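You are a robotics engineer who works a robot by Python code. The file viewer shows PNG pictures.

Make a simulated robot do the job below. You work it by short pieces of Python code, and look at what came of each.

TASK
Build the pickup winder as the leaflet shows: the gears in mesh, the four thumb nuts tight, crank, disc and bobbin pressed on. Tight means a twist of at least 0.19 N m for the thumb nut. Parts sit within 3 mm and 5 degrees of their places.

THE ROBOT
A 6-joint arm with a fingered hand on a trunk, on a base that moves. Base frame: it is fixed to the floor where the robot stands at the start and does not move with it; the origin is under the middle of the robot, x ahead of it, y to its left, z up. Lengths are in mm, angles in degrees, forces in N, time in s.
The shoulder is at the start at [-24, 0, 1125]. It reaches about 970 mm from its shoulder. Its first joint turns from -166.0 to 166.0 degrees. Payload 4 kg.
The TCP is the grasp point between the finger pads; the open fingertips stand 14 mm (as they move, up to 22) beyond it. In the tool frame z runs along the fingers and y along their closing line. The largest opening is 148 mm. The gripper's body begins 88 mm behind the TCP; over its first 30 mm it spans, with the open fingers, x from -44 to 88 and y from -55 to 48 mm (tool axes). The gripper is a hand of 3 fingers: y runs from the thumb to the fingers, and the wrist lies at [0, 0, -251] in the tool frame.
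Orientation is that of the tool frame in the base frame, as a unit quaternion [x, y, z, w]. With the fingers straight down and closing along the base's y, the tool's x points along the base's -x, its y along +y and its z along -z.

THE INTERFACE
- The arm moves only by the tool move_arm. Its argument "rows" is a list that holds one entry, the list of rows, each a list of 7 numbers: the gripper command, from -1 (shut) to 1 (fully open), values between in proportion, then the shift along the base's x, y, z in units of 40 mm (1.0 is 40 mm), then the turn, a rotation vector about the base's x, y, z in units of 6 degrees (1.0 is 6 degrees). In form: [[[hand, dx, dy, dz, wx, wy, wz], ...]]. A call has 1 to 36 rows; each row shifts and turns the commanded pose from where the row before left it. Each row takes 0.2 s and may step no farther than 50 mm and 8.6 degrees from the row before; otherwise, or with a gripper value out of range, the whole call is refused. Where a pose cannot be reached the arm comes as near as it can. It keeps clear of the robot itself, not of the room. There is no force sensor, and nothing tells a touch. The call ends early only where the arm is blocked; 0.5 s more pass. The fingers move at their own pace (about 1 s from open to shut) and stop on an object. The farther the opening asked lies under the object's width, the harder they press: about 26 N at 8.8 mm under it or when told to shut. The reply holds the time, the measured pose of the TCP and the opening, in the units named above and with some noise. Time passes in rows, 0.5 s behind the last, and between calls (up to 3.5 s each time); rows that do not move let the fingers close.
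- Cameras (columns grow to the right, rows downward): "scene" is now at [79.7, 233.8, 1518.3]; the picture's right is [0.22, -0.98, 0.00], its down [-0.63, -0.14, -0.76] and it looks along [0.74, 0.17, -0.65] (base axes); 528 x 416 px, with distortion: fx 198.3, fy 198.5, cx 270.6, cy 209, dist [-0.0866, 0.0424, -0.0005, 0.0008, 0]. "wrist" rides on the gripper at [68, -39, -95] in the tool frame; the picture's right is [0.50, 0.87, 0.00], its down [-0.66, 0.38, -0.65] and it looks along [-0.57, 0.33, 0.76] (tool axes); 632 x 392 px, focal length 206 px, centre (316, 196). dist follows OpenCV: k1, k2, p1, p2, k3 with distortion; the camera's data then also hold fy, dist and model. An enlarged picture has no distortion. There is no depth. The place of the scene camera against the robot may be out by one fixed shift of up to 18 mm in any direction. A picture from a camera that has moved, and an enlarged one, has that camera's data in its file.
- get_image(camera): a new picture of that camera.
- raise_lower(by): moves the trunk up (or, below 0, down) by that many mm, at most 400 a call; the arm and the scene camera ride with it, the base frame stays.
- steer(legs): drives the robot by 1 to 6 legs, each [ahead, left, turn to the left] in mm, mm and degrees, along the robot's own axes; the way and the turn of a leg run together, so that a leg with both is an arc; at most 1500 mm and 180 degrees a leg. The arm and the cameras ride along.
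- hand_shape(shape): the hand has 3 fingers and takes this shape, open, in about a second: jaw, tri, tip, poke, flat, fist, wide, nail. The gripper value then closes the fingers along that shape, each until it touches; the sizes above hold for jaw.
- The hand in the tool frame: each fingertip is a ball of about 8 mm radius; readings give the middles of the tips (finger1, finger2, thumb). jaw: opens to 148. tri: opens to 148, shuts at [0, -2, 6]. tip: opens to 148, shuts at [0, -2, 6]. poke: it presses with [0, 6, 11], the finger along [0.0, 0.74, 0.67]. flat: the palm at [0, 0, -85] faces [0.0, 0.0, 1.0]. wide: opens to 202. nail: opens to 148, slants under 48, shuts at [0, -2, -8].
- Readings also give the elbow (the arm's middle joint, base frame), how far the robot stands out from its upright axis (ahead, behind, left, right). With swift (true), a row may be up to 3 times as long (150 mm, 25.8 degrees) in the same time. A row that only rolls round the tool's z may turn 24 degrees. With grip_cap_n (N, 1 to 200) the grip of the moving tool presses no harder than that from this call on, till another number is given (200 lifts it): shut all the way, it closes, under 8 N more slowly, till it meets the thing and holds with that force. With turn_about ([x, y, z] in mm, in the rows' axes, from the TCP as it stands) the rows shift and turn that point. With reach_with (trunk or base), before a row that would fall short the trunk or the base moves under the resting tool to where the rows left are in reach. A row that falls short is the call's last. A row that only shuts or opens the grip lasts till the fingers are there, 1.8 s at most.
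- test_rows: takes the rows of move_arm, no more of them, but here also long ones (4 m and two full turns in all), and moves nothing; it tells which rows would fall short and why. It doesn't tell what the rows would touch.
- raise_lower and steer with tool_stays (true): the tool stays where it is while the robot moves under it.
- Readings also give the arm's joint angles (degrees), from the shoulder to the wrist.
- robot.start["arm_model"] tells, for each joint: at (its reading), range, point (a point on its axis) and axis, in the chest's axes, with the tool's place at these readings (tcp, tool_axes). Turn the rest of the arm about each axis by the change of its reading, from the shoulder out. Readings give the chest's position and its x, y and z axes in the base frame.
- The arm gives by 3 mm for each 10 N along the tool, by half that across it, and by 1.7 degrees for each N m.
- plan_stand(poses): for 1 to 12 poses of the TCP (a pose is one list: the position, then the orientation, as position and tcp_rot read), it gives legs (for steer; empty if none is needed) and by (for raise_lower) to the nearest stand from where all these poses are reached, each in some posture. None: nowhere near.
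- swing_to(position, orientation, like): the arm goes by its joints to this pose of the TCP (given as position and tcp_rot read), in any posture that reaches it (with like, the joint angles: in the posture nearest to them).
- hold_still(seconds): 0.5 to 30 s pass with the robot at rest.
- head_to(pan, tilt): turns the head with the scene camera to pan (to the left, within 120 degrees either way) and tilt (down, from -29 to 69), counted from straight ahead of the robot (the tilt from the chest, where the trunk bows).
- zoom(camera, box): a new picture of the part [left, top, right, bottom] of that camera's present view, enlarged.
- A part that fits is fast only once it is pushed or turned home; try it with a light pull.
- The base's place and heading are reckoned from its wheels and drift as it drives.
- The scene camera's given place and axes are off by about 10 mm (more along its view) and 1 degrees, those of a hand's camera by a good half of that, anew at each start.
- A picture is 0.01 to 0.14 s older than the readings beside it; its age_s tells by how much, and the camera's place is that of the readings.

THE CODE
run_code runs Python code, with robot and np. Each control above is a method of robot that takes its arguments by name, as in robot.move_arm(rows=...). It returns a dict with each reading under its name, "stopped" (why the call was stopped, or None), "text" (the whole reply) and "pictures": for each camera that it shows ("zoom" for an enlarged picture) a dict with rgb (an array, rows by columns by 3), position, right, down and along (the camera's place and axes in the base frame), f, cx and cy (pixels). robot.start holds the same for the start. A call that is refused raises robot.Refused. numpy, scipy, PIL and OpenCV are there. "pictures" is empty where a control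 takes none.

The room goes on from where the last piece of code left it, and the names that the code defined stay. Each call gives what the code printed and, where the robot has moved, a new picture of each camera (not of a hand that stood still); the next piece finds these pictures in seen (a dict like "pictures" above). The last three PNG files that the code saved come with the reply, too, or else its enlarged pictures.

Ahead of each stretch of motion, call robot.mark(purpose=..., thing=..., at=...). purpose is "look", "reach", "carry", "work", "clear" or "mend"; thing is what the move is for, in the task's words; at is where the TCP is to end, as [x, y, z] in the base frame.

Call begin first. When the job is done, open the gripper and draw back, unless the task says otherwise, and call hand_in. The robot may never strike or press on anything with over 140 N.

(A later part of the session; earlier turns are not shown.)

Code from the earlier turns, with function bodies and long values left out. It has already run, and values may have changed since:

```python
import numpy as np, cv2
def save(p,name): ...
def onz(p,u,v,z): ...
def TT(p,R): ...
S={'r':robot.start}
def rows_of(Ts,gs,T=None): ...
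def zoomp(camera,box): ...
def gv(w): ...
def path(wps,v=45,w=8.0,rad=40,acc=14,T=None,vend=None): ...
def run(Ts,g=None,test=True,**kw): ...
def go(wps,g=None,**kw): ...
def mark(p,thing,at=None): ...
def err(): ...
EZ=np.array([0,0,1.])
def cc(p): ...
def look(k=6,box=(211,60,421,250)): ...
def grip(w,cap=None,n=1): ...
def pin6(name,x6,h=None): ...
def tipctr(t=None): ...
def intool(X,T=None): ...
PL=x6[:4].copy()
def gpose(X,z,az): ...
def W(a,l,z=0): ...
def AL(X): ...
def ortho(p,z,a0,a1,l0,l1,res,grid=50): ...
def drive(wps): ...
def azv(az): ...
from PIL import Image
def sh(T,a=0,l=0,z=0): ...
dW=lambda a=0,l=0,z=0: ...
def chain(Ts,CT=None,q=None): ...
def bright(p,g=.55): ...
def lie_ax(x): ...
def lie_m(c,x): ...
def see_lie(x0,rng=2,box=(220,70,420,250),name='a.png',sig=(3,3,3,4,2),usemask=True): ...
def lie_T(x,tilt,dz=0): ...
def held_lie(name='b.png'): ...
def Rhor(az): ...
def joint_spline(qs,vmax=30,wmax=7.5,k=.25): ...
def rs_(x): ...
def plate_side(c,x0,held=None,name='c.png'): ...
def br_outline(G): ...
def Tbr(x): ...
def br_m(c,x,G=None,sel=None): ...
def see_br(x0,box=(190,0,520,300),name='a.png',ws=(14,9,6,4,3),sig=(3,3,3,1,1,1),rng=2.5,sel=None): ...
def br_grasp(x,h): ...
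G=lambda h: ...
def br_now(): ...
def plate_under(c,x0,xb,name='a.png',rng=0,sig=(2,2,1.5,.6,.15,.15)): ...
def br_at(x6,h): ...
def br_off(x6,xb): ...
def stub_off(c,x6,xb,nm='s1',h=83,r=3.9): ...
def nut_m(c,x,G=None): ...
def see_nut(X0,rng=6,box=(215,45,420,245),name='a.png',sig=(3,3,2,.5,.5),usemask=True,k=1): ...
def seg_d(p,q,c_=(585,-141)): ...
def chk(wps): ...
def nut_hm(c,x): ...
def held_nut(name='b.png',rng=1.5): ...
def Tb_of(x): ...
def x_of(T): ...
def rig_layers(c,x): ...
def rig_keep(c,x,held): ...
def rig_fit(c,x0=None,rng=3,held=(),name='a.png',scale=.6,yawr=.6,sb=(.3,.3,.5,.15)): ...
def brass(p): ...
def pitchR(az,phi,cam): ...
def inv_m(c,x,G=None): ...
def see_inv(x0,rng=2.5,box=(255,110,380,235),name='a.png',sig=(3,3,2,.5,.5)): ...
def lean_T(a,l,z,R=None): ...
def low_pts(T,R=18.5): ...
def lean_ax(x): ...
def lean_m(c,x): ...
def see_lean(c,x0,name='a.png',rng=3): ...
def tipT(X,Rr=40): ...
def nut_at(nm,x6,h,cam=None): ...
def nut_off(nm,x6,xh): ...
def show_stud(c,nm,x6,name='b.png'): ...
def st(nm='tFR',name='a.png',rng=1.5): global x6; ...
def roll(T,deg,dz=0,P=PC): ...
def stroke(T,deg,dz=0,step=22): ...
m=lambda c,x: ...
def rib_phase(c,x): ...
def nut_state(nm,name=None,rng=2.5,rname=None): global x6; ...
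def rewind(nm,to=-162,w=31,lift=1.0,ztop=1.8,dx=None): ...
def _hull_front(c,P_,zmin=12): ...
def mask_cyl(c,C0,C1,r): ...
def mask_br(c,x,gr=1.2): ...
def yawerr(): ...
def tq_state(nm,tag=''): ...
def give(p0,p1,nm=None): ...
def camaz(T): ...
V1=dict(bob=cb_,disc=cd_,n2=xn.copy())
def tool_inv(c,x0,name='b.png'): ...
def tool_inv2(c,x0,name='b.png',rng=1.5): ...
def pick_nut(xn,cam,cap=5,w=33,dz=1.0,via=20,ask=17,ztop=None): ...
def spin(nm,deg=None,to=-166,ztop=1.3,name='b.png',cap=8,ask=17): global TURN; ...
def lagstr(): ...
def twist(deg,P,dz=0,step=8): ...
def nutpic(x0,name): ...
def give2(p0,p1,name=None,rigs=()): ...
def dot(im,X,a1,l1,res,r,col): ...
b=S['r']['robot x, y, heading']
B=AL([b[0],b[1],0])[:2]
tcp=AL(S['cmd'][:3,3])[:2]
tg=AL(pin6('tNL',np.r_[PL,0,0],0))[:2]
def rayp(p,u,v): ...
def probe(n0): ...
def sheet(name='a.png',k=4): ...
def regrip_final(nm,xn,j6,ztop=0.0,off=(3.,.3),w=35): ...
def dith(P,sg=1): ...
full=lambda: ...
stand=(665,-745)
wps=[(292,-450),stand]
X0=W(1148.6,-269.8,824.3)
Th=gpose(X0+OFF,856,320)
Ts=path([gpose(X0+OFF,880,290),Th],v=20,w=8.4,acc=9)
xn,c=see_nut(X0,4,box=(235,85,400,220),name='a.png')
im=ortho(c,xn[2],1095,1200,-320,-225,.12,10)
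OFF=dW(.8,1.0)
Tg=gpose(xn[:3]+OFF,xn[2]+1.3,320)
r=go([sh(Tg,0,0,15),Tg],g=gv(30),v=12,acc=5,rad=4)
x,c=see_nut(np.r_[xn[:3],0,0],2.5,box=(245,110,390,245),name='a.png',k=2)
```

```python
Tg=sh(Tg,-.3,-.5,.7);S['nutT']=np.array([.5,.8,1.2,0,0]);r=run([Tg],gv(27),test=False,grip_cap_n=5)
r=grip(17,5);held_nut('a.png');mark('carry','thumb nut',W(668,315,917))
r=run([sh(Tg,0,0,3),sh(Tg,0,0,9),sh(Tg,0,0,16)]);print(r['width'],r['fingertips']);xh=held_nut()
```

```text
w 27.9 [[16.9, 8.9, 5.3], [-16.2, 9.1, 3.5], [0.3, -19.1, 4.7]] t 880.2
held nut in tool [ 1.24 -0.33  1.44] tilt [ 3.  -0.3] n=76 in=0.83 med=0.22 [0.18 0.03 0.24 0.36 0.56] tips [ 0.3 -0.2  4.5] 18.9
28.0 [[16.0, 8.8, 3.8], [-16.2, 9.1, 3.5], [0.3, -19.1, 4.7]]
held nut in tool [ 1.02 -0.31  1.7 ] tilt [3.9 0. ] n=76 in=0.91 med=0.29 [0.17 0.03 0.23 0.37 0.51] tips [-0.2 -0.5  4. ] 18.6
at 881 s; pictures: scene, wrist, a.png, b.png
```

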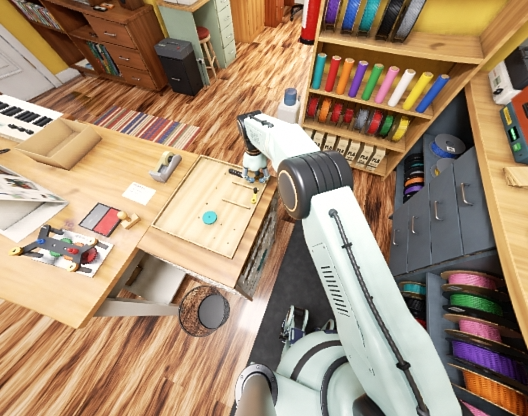

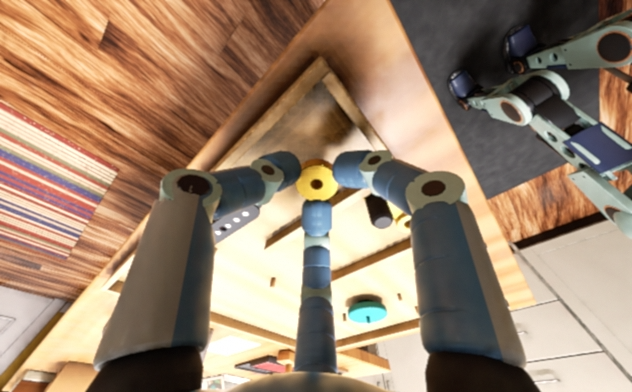

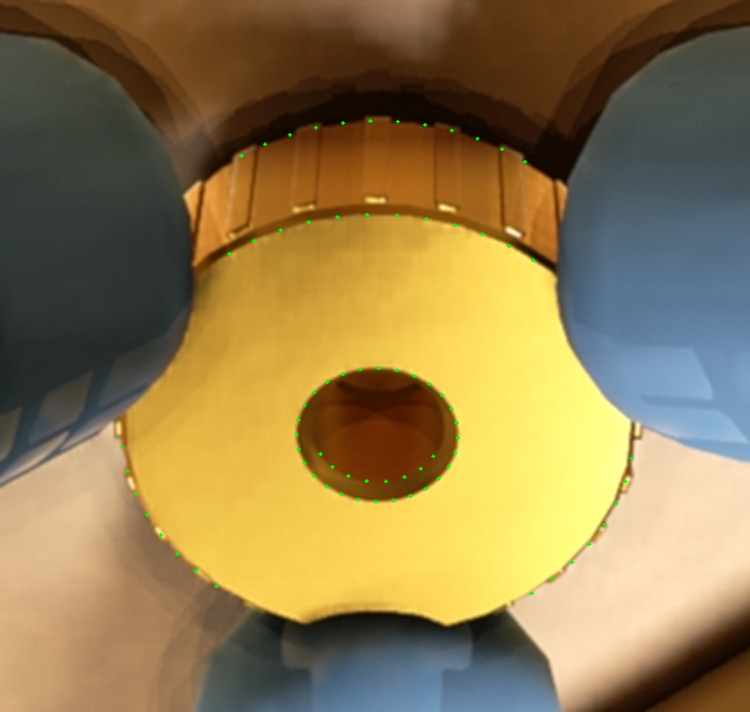

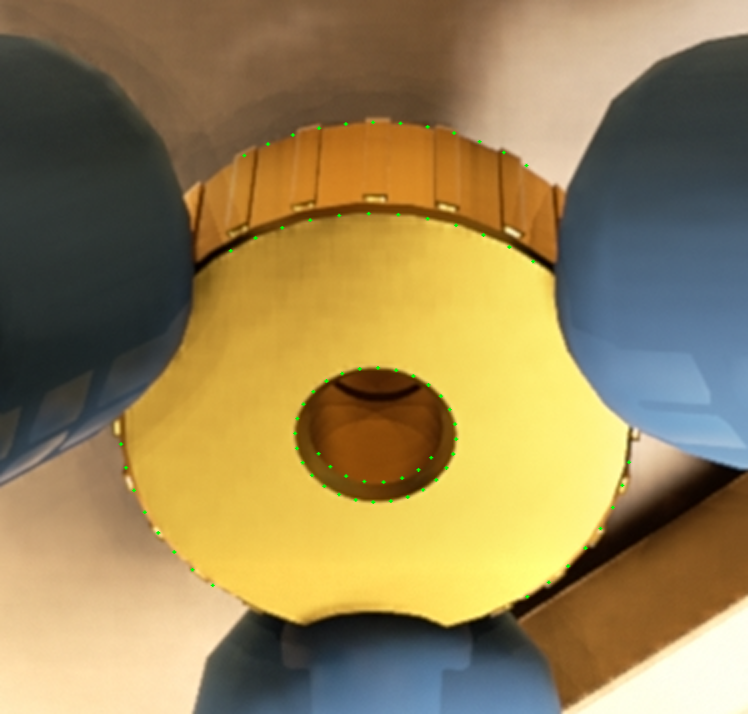

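```python
Tp=gpose(W(1151,-264),828.0,320);mark('mend','thumb nut',Tp[:3,3])
r=go([sh(Tp,0,0,8),Tp],v=6,acc=3,rad=3);r=grip(33)
x,c=see_nut(np.r_[W(1151,-264,825.7),0,0],2.5,box=(245,110,390,245),name=None)
Tg=gpose(x[:3],x[2]+1.1,320);r=run([Tg]);x,c=see_nut(x,2,box=(245,110,390,245),name=None);print(r['fingertips'])
S['nutT']=np.r_[intool(x[:3]),0,0];r=grip(17,5);held_nut('a.png')
```

```text
w 31.4 [[18.9, 10.9, 5.2], [-19.8, 10.9, 5.5], [-0.2, -22.6, 6.8]] t 883.5
nut top [1151.57 -264.33  824.96] [ 0.4 -0.6] n=81 in=0.81 med=0.32 in tool [0.8  0.38 3.04]
nut top [1151.32 -265.01  825.13] [ 0.5 -0.8] n=92 in=0.84 med=0.27 in tool [0.85 1.27 0.93]
[[21.3, 11.7, 5.9], [-20.6, 12.1, 4.8], [-0.2, -24.8, 6.3]]
w 20.6 [[15.1, 8.9, 5.5], [-17.0, 9.0, 5.5], [-0.6, -16.1, 6.0]] t 885.2
held nut in tool [0.75 0.96 1.17] tilt [ 0.7 -1. ] n=76 in=0.89 med=0.26 [0.15 0.03 0.22 0.34 0.57] tips [-1.   1.6  5.7] 17.7
at 885 s; pictures: scene, wrist, a.png
```

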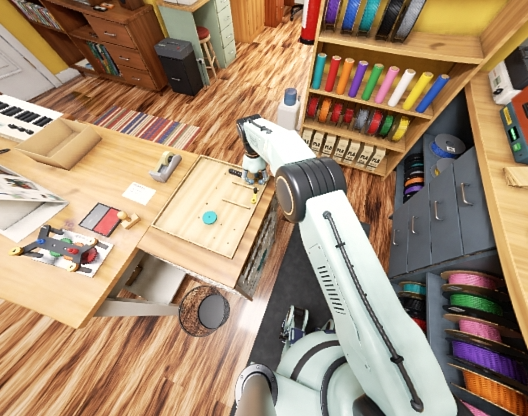

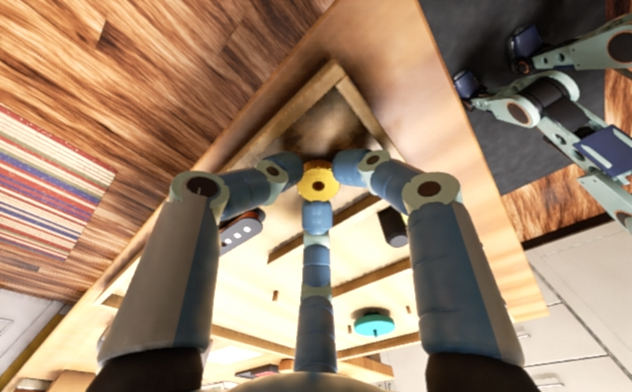

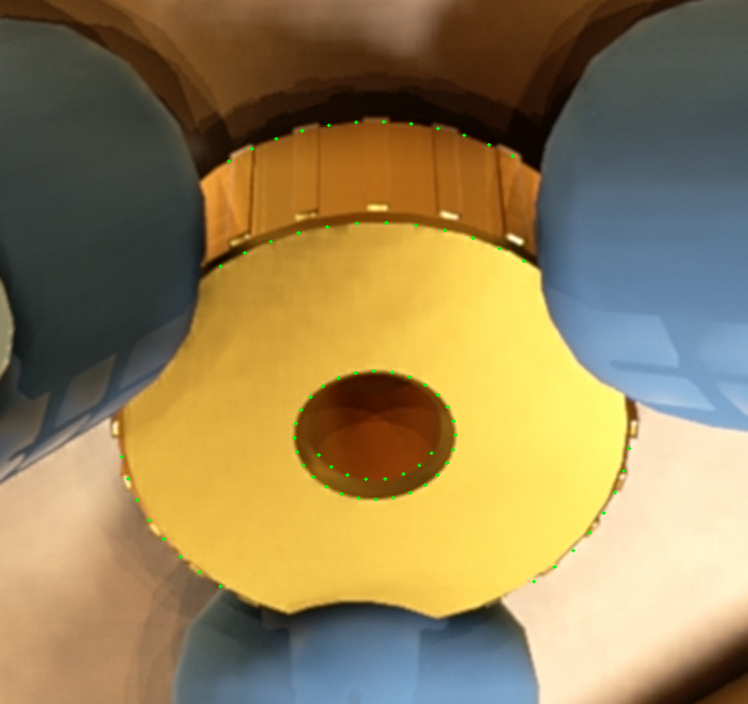

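```python
mark('carry','thumb nut',W(671,317,917));T=S['cmd'].copy();T[2,3]=919;t0=S['nutT'].copy()
r=go([T],v=12,acc=3);xh=held_nut(None);assert np.linalg.norm(S['nutT']-t0)<1.3 and tipctr()[1]>16
b=S['r']['robot x, y, heading'];B=AL([b[0],b[1],0])[:2];tcp=AL(S['cmd'][:3,3])[:2];tg=AL(pin6('tFL',np.r_[PL,0,0],0))[:2];stand=tuple(B+tg-tcp+[-6,-6])
wps=[(288,-452),(176,-235),stand];print(tg,stand,chk(wps));assert min(x[0] for x in chk(wps))>395
r=drive(wps);print(r['width'],r['fingertips']);xh=held_nut()
c=cc(look(5,(100,0,540,290)));x6=rig_fit(c,rng=18,held=[(xh[:3],xh[:3]-EZ*12,14.5)])
```

```text
held nut in tool [ 0.55  0.65 -1.08] tilt [ 0.1 -2.8] n=32 in=0.72 med=0.50 [0.42 0.17 0.56 0.9  1.09] tips [-0.3  0.1  6.1] 16.2
Traceback (most recent call last):
  File "code386", line 2, in <module>
    r=go([T],v=12,acc=3);xh=held_nut(None);assert np.linalg.norm(S['nutT']-t0)<1.3 and tipctr()[1]>16
                                                  ^^^^^^^^^^^^^^^^^^^^^^^^^^^^^^^^^^^^^^^^^^^^^^^^^^^
AssertionError
at 888 s; pictures: scene, wrist, 6370_zoom.png, 6371_zoom.png
```

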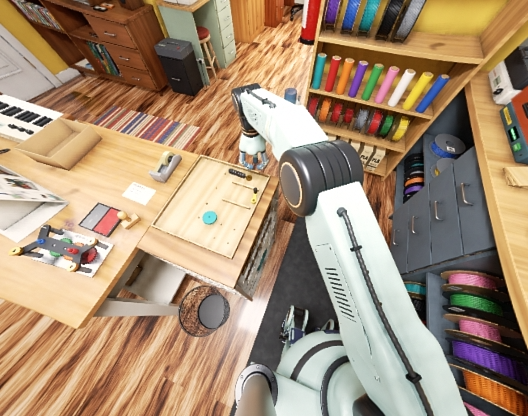

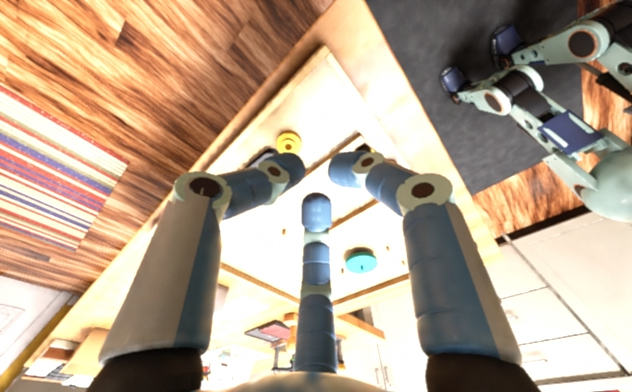

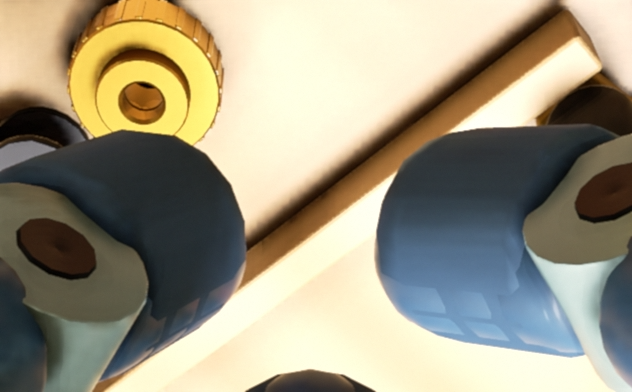

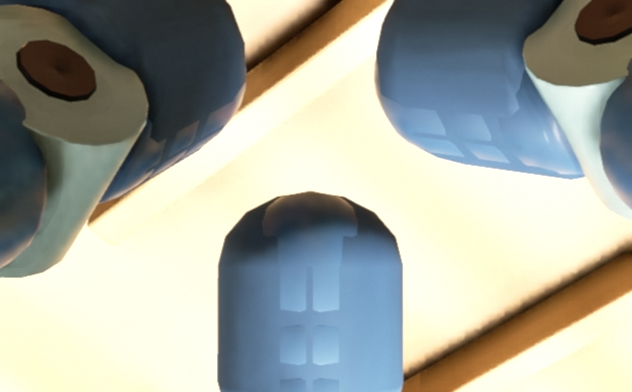

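```python
c=cc(look(6,(235,100,345,200)));X0=onz(c,(289-235)*6,(146-100)*6,825)-EZ*4;print(AL(X0))
xi=see_inv(np.r_[X0,0,0],rng=4,box=(250,110,330,180),name='a.png',sig=(3,3,1,.3,.3))
ps=zoomp('scene',[222,160,272,200]);save(ps,'b.png')
im=ortho(c,824.8,1095,1200,-300,-190,.15,10);Image.fromarray(im).save('c.png')
```

```text
[1154.7   -228.082  821.   ]
inv nut [1154.33 -226.91  821.37] [-0.1  0. ] n=124 in=0.65 med=0.54 in tool [-33.92 -14.59  97.63]
at 888 s; pictures: a.png, b.png, c.png
```

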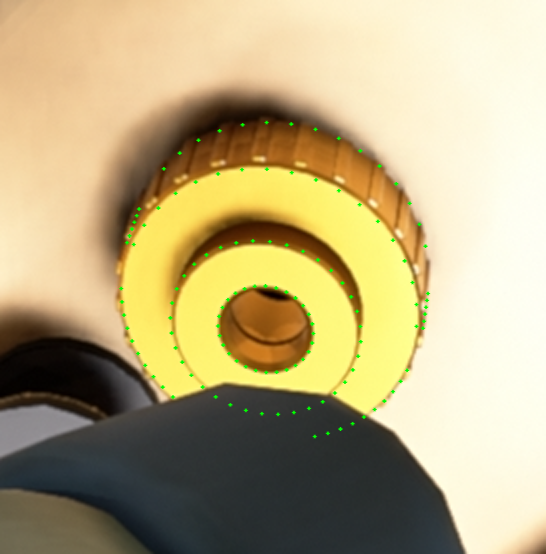

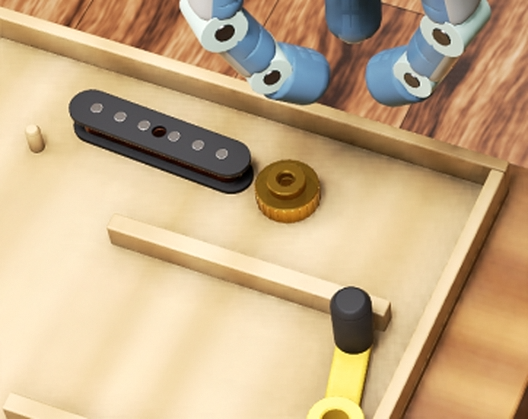

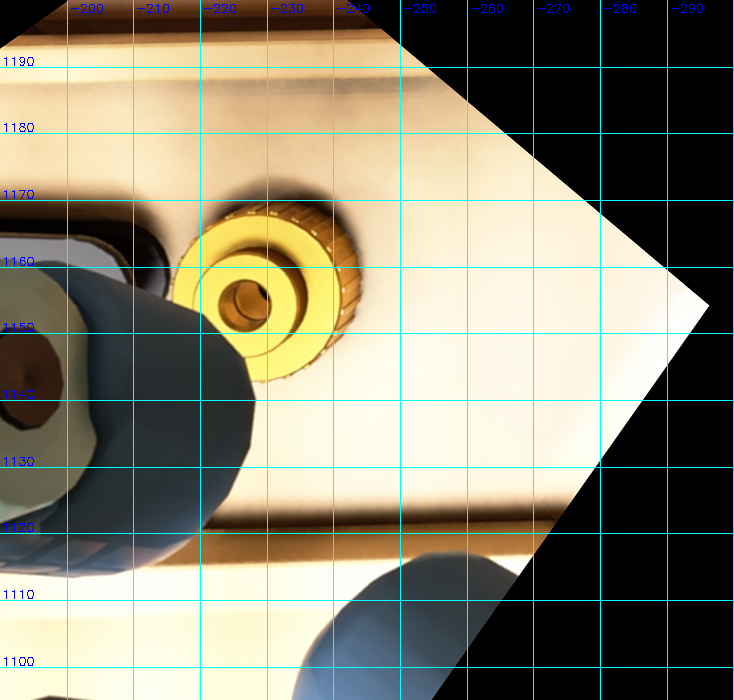

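```python
X0=W(1154.6,-227.3,820.8);CAM=334
Th=gpose(X0,845,CAM);mark('mend','thumb nut',gpose(X0,825,CAM)[:3,3]);Ts=path([Th],v=25,acc=9);print(chain(Ts)[-1].round(1))
r=run(Ts,gv(29))
xi=see_inv(np.r_[X0,0,0],rng=4,box=(235,95,400,225),name='a.png',sig=(3,3,2,.3,.3))
c=cc(look(5,(215,90,440,290)));im=ortho(c,xi[2]+5.1,1085,1200,-275,-165,.13,10);Tg=gpose(xi[:3],xi[2]+4.4,CAM)
for t in S['r']['fingertips']:
    t=np.array(t);dot(im,(Tg@np.r_[t,1])[:3],1200,-165,.13,7,(255,0,0));dot(im,(Tg@np.r_[t*[1.25,1.25,1],1])[:3],1200,-165,.13,8.5,(0,0,255))
Image.fromarray(im).save('b.png')
```

```text
[ -43.6   77.1   18.3   -5.6   78.8 -168.3    0. ]
inv nut [1153.69 -228.23  821.11] [-0.1 -0.4] n=115 in=0.54 med=0.90 in tool [ 0.56  2.07 23.89]
at 889 s; pictures: scene, wrist, a.png, b.png
```

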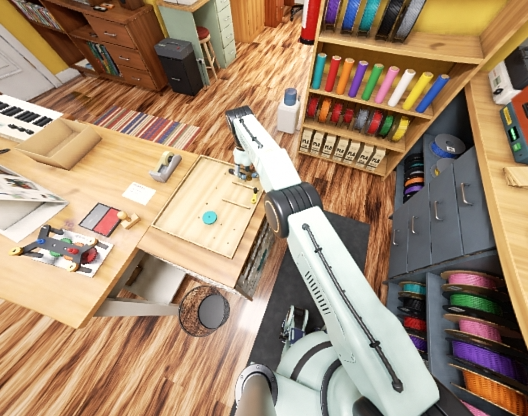

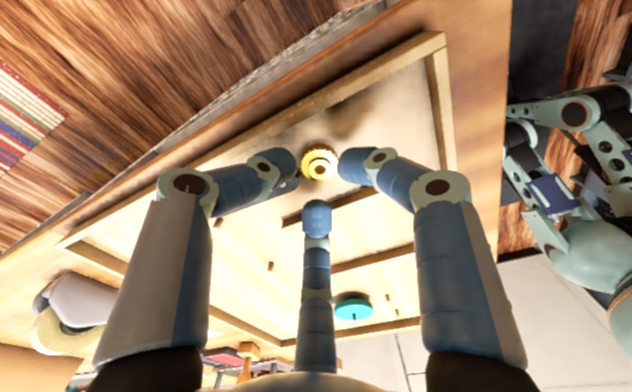

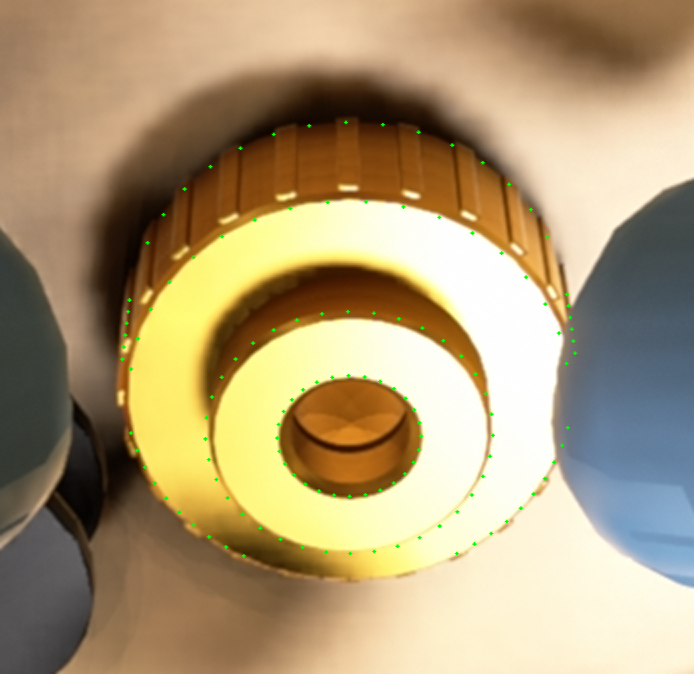

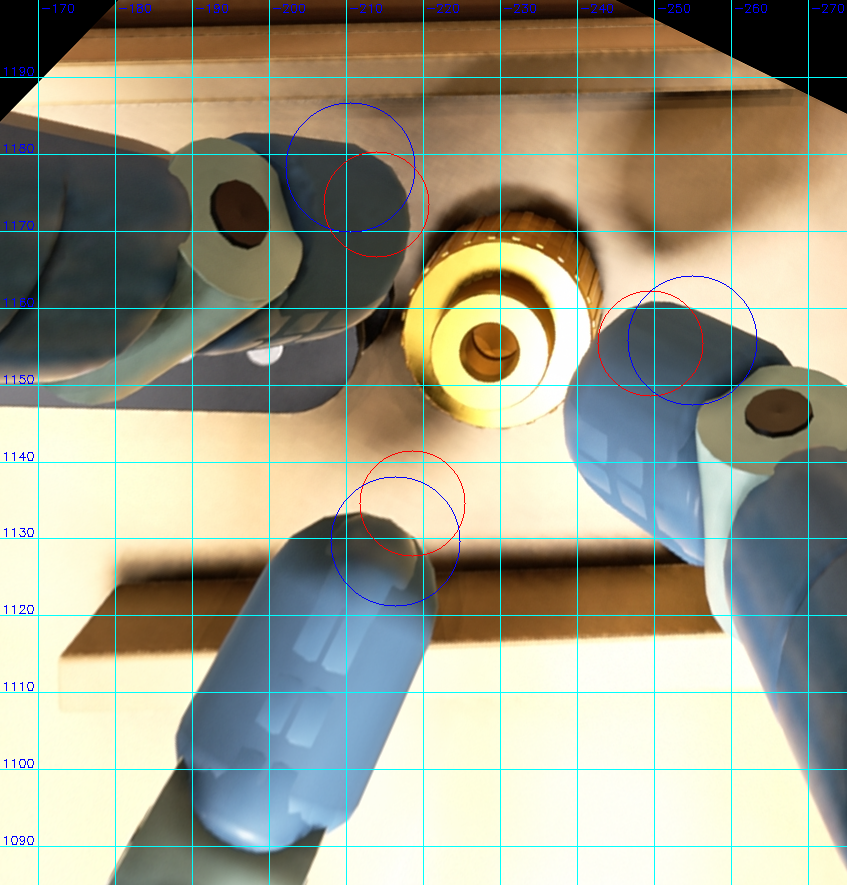

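```python
Tg=gpose(xi[:3]+dW(-.8,-.6),xi[2]+4.6,CAM)
r=run([sh(Tg,0,0,13),sh(Tg,0,0,5),Tg],gv(29));print(r['width'],r['fingertips']);err()
xi=see_inv(xi,rng=2.5,name='a.png')
```

```text
29.1 [[18.9, 11.3, 6.0], [-18.4, 11.3, 6.0], [-0.5, -23.5, 5.5]]
cam-cmd [-1.74 -1.34 -3.97] [-0.78 -0.31 -0.36] read-cmd [-1.9 -2.3 -4.1] w 29.1 q [ -43.5   78.7   18.9   -6.    77.4 -167.8] t 890.4
inv nut [1154.21 -229.31  821.73] [ 0.  -0.6] n=111 in=0.66 med=0.38 in tool [ 1.44 -0.03  3.97]
at 890 s; pictures: scene, wrist, a.png
```

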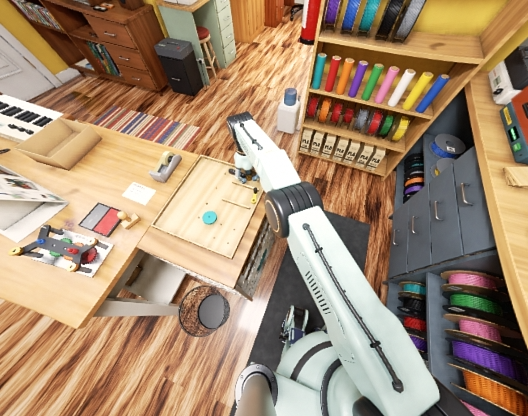

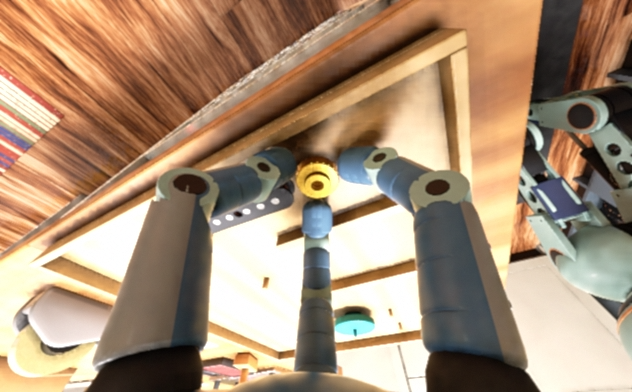

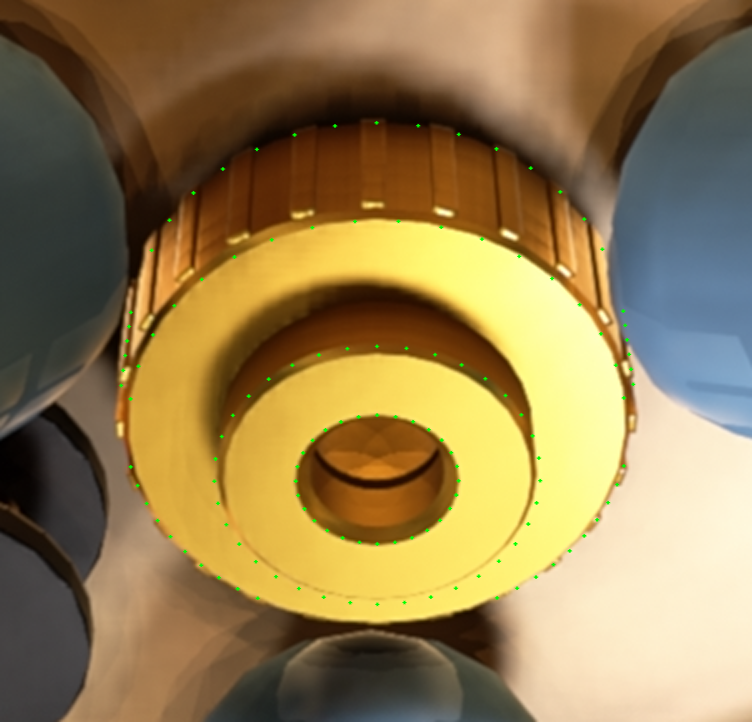

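```python
r=grip(None,4)
xt=tool_inv2(cc(look(6,(265,130,370,225))),[.8,.5,4.3,0,0],'b.png')
AZ=.7;RLd=pitchR(AZ,52,AZ-60)
PFo=np.array([xt[0],xt[1]+13,xt[2]+8.6]);F0=AL((S['cmd']@np.r_[PFo,1])[:3]);print(F0);ZF=811.8
Pc=np.array([xt[0],xt[1],xt[2]+8.6]);C0=AL((S['cmd']@np.r_[Pc,1])[:3]);R0=S['cmd'][:3,:3]
def leanT(F,R): return TT(W(*F)-R@PFo,R)
T1=leanT([1095.5,-201,ZF+8],RLd)
Ts=path([sh(S['cmd'],-1,0,19),leanT([1112,-207,ZF+21],pitchR(AZ,24,-46)),leanT([1096,-201,ZF+18],pitchR(AZ,46,-58)),T1],v=11,w=8,acc=5,rad=8);Q=chain(Ts);print(len(Ts));print(Q[::3].round(0))
for t in Ts:
    th=np.linspace(0,6.28,24);E=np.array([AL((t@np.r_[Pc+[13*np.cos(a),13*np.sin(a),0],1])[:3]) for a in th]);i=E[:,2].argmin();m=(E[:,0]>1106)&(E[:,0]<1118)
    print(E[i].round(0),'over divider',round(E[m,2].min()-ZF-13.6,1) if m.any() else None,'fingers',round(low_pts(t)+807.7-ZF))
print(robot.test_rows(rows=[rows_of(Ts,[-1]*len(Ts),S['cmd'])])['text'])
```

```text
w 20.4 [[17.4, 9.0, 5.9], [-16.1, 8.9, 6.5], [0.0, -18.5, 6.2]] t 891.3
inv in tool [1.12 0.41 5.28 1.15 1.38] n=100 in=0.64 med=0.74
[1142.899 -236.558  811.826]
12
[[ -43.   76.   22.   -6.   76. -168.    0.]
 [ -47.   63.   48.  -13.   57. -153.    0.]
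 [ -54.   57.   66.  -41.   43. -111.    0.]
 [ -60.   57.   78.  -78.   45.  -61.    0.]]
[1161. -240.  817.] over divider None fingers 5
[1160. -240.  826.] over divider None fingers 14
[1136. -229.  831.] over divider None fingers 19
[1130. -222.  831.] over divider None fingers 19
[1123. -215.  832.] over divider None fingers 19
[1117. -208.  832.] over divider 6.7 fingers 20
[1111. -203.  832.] over divider 6.7 fingers 20
[1106. -204.  831.] over divider 6.3 fingers 19
[1101. -202.  830.] over divider 9.3 fingers 19
[1098. -201.  829.] over divider 13.5 fingers 18
[1096. -200.  824.] over divider 10.9 fingers 12
[1096. -200.  820.] over divider 8.7 fingers 8
every row is in reach
fingertips at the last pose, as now bent (base frame): [[996.0, 332.0, 824.0], [978.0, 360.0, 825.0], [1001.0, 356.0, 846.0]]
at 891 s; pictures: scene, wrist, b.png
```

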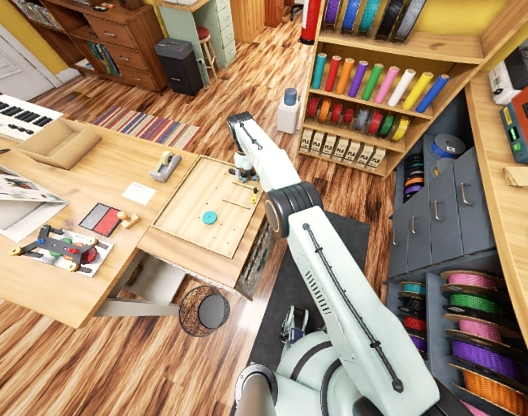

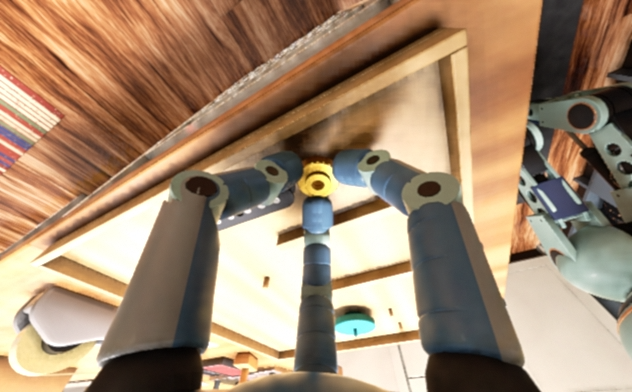

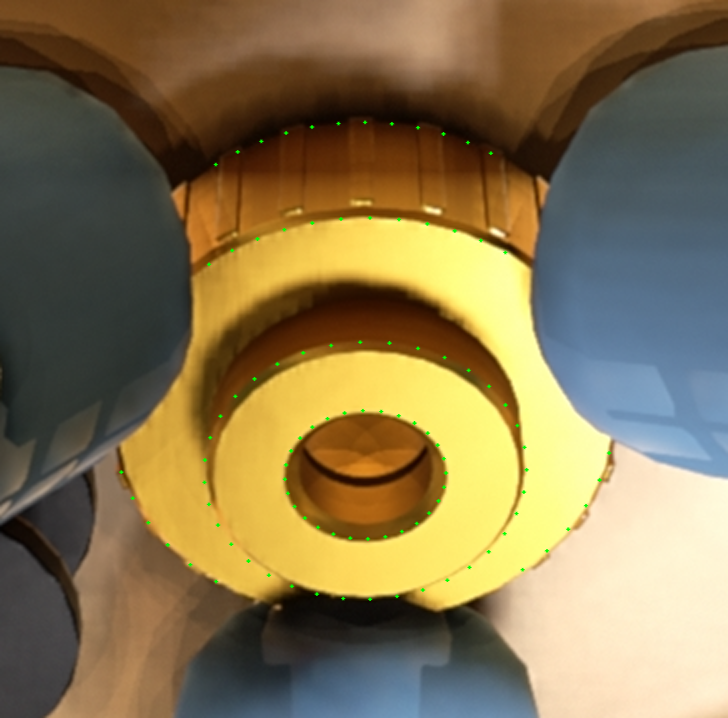

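```python
T=sh(S['cmd'],.3,-.2,-.75);r=run([S['cmd'],T,T],gv(29),test=False);print(r['width'],r['fingertips']);r=grip(None,4)
xt=tool_inv2(cc(look(6,(265,130,370,225))),[.8,.5,4.3,0,0],'b.png')
```

```text
28.5 [[20.1, 11.6, 5.9], [-19.5, 10.2, 5.4], [0.8, -21.8, 5.7]]
w 21.4 [[17.1, 9.7, 6.1], [-16.4, 9.8, 6.8], [-0.6, -18.7, 5.6]] t 893.4
inv in tool [0.75 0.4  4.34 1.   1.15] n=100 in=0.63 med=0.77
at 893 s; pictures: scene, wrist, b.png
```

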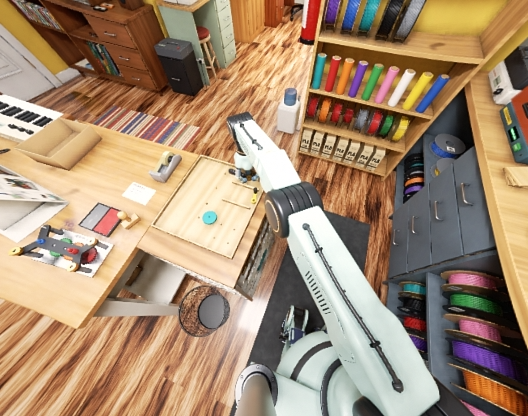

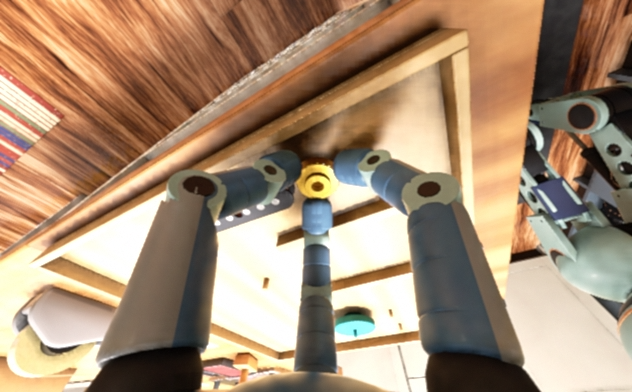

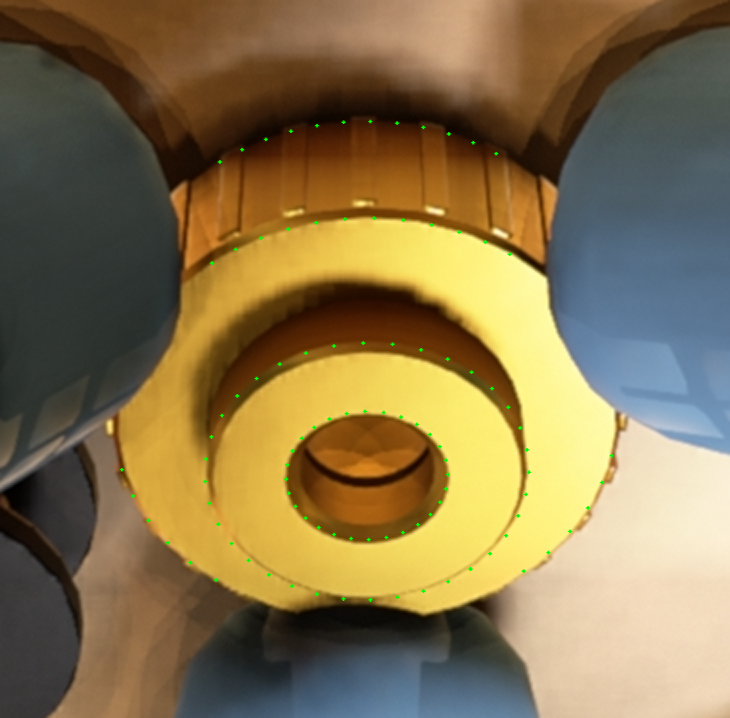

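```python
PFo=np.array([xt[0],xt[1]+13,xt[2]+8.6])
T1=leanT([1095.5,-201,ZF+4.5],RLd)
Ts=path([sh(S['cmd'],-1,0,19),leanT([1112,-207,ZF+20],pitchR(AZ,24,-46)),leanT([1096,-201,ZF+16],pitchR(AZ,46,-58)),T1],v=11,w=8,acc=5,rad=8);print(len(Ts))
mark('mend','thumb nut',T1[:3,3]);r=run(Ts);err();print(r['width'],r['fingertips'])
cL=cc(look(6,(215,60,420,270)));save(cL,'a.png');xt=tool_inv2(cL,xt,'b.png')
```

```text
12
cam-cmd [-2.04 -1.54 -3.72] [-0.44  0.35 -0.17] read-cmd [-1.8 -1.6 -2.9] w 21.4 q [-61.9  61.   79.  -88.2  50.  -48.2] t 896.4
21.4 [[16.4, 8.0, 6.2], [-16.3, 9.2, 5.6], [0.1, -18.1, 6.0]]
inv in tool [ 1.02  0.55  4.41  0.95 -0.16] n=100 in=0.62 med=0.65
at 896 s; pictures: scene, wrist, a.png, b.png
```

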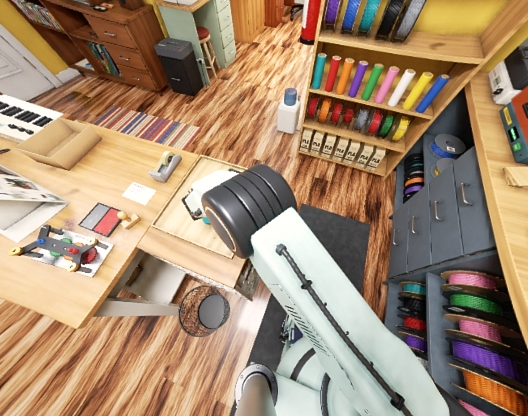

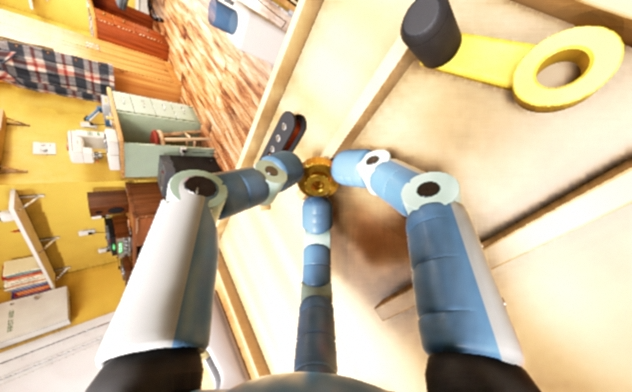

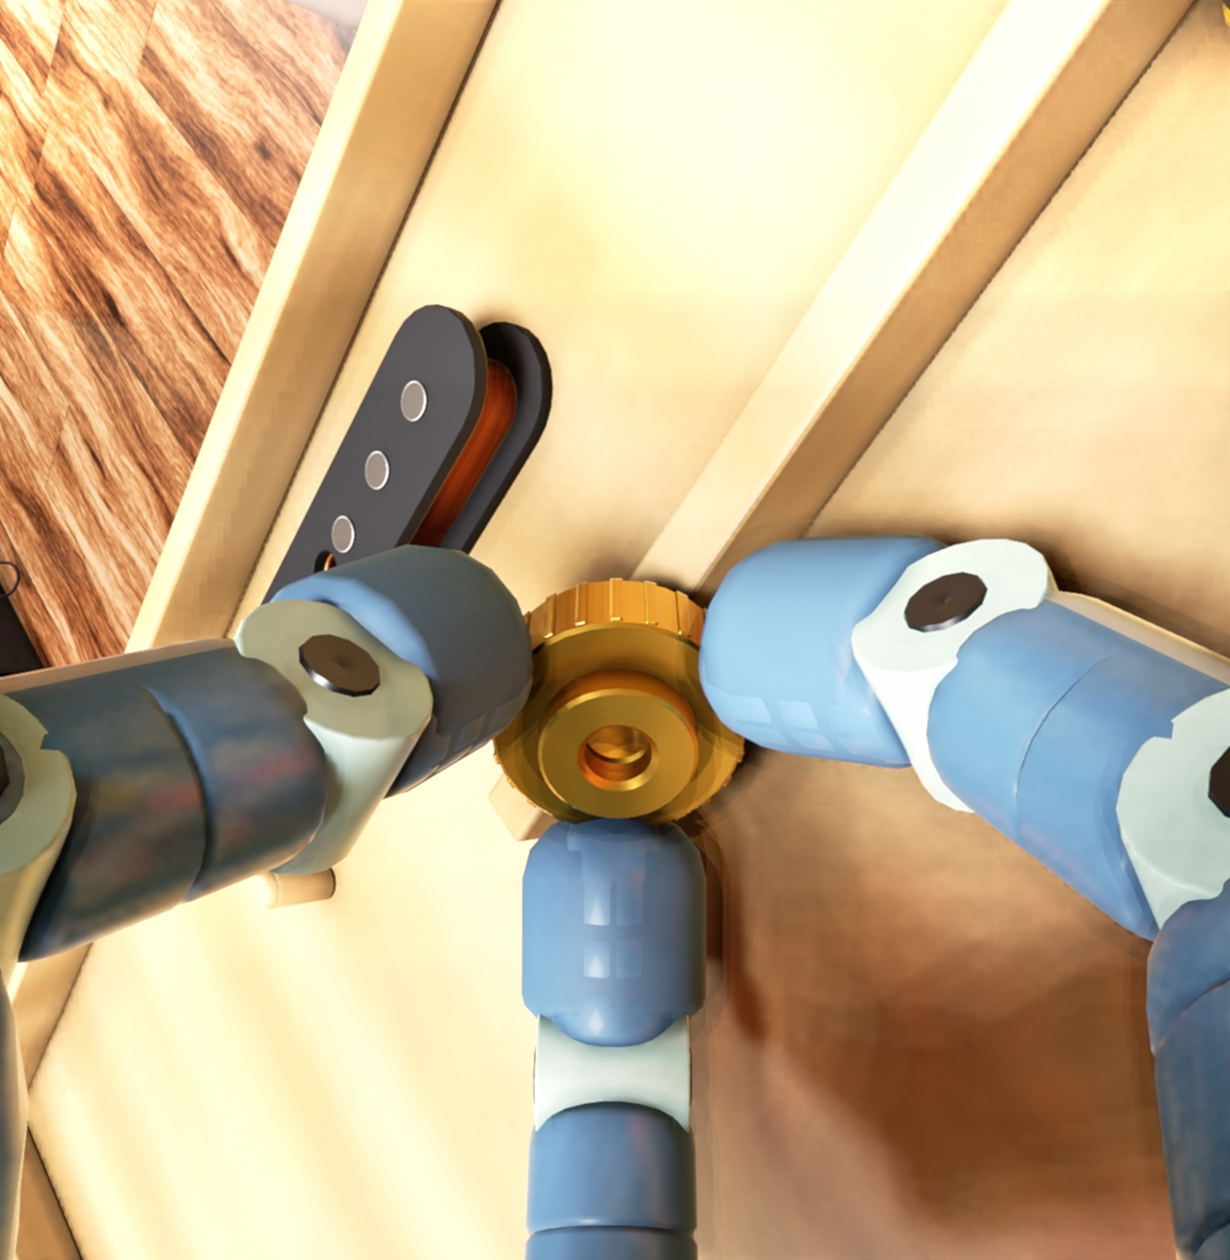

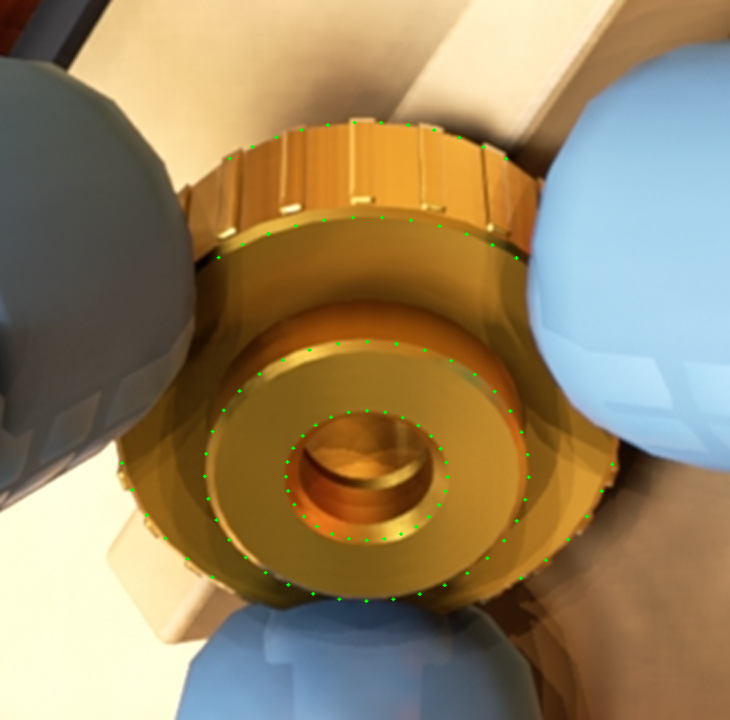

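```python
import inspect
import linecache,re
ks=sorted([k for k in linecache.cache if re.match(r'.*code\d+',k)],key=lambda k:int(re.findall(r'\d+',k)[-1]))
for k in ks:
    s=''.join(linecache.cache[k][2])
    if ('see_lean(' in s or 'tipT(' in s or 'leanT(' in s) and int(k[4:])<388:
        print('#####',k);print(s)
save(cL,'a.png')
```

```text
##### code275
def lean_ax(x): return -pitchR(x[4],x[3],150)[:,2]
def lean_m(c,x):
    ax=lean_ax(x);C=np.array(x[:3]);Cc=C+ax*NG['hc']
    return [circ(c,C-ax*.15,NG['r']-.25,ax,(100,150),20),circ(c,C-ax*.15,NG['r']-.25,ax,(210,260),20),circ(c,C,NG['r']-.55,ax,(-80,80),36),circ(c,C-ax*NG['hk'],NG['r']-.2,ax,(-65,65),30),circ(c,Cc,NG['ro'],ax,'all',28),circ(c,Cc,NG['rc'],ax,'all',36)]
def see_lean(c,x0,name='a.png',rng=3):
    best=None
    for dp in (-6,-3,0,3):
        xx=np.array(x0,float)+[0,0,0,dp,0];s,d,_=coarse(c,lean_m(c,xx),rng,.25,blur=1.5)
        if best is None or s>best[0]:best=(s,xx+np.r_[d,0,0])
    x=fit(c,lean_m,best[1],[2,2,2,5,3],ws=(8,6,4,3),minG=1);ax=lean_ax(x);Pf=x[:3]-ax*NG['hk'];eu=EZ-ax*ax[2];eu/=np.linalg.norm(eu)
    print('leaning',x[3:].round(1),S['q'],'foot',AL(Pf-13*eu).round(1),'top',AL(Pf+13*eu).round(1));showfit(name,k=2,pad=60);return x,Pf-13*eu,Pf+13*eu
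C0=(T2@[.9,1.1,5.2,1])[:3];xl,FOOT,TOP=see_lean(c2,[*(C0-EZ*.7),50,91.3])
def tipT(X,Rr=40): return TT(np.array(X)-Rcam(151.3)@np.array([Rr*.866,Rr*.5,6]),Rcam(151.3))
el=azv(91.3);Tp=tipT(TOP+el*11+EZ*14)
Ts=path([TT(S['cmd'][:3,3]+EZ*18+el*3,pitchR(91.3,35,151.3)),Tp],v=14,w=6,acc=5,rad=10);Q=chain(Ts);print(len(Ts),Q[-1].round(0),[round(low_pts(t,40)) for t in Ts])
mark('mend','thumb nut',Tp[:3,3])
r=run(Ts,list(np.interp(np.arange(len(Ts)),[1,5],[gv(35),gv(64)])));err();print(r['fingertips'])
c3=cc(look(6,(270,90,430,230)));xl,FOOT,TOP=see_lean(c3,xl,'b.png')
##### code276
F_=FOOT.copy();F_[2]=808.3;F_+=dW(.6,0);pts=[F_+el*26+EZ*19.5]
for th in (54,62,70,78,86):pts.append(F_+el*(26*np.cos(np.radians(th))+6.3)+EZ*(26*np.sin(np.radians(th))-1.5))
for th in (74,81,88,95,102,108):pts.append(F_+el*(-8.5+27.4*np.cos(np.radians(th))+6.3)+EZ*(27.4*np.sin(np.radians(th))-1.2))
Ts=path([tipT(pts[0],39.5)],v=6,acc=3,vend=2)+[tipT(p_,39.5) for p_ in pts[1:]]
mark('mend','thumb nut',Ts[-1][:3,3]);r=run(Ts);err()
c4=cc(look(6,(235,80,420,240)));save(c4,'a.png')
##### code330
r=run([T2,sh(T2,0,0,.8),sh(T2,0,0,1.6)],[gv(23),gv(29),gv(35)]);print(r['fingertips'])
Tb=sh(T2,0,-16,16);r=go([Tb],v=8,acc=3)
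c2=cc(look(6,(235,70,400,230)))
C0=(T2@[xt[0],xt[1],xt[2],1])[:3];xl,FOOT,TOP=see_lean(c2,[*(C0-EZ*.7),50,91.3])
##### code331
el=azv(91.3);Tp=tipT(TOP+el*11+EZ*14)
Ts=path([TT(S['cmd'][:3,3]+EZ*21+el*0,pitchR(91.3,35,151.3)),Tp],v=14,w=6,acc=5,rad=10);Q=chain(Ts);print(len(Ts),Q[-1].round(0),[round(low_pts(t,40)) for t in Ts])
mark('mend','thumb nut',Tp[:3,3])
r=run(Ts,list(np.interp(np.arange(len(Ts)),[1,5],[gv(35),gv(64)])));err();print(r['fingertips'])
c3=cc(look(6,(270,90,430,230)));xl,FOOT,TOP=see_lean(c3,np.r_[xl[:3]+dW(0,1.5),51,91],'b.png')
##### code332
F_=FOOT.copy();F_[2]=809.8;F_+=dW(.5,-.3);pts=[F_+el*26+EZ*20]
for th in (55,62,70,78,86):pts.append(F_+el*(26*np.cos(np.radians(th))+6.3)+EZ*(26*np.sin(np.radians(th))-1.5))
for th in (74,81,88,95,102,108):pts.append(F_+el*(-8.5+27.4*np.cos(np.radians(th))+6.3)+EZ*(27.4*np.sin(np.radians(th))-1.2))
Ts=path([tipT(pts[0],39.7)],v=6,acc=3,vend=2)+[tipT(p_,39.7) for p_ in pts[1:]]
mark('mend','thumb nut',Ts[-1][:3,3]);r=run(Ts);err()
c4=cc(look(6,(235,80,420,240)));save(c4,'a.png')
at 896 s; pictures: a.png
```

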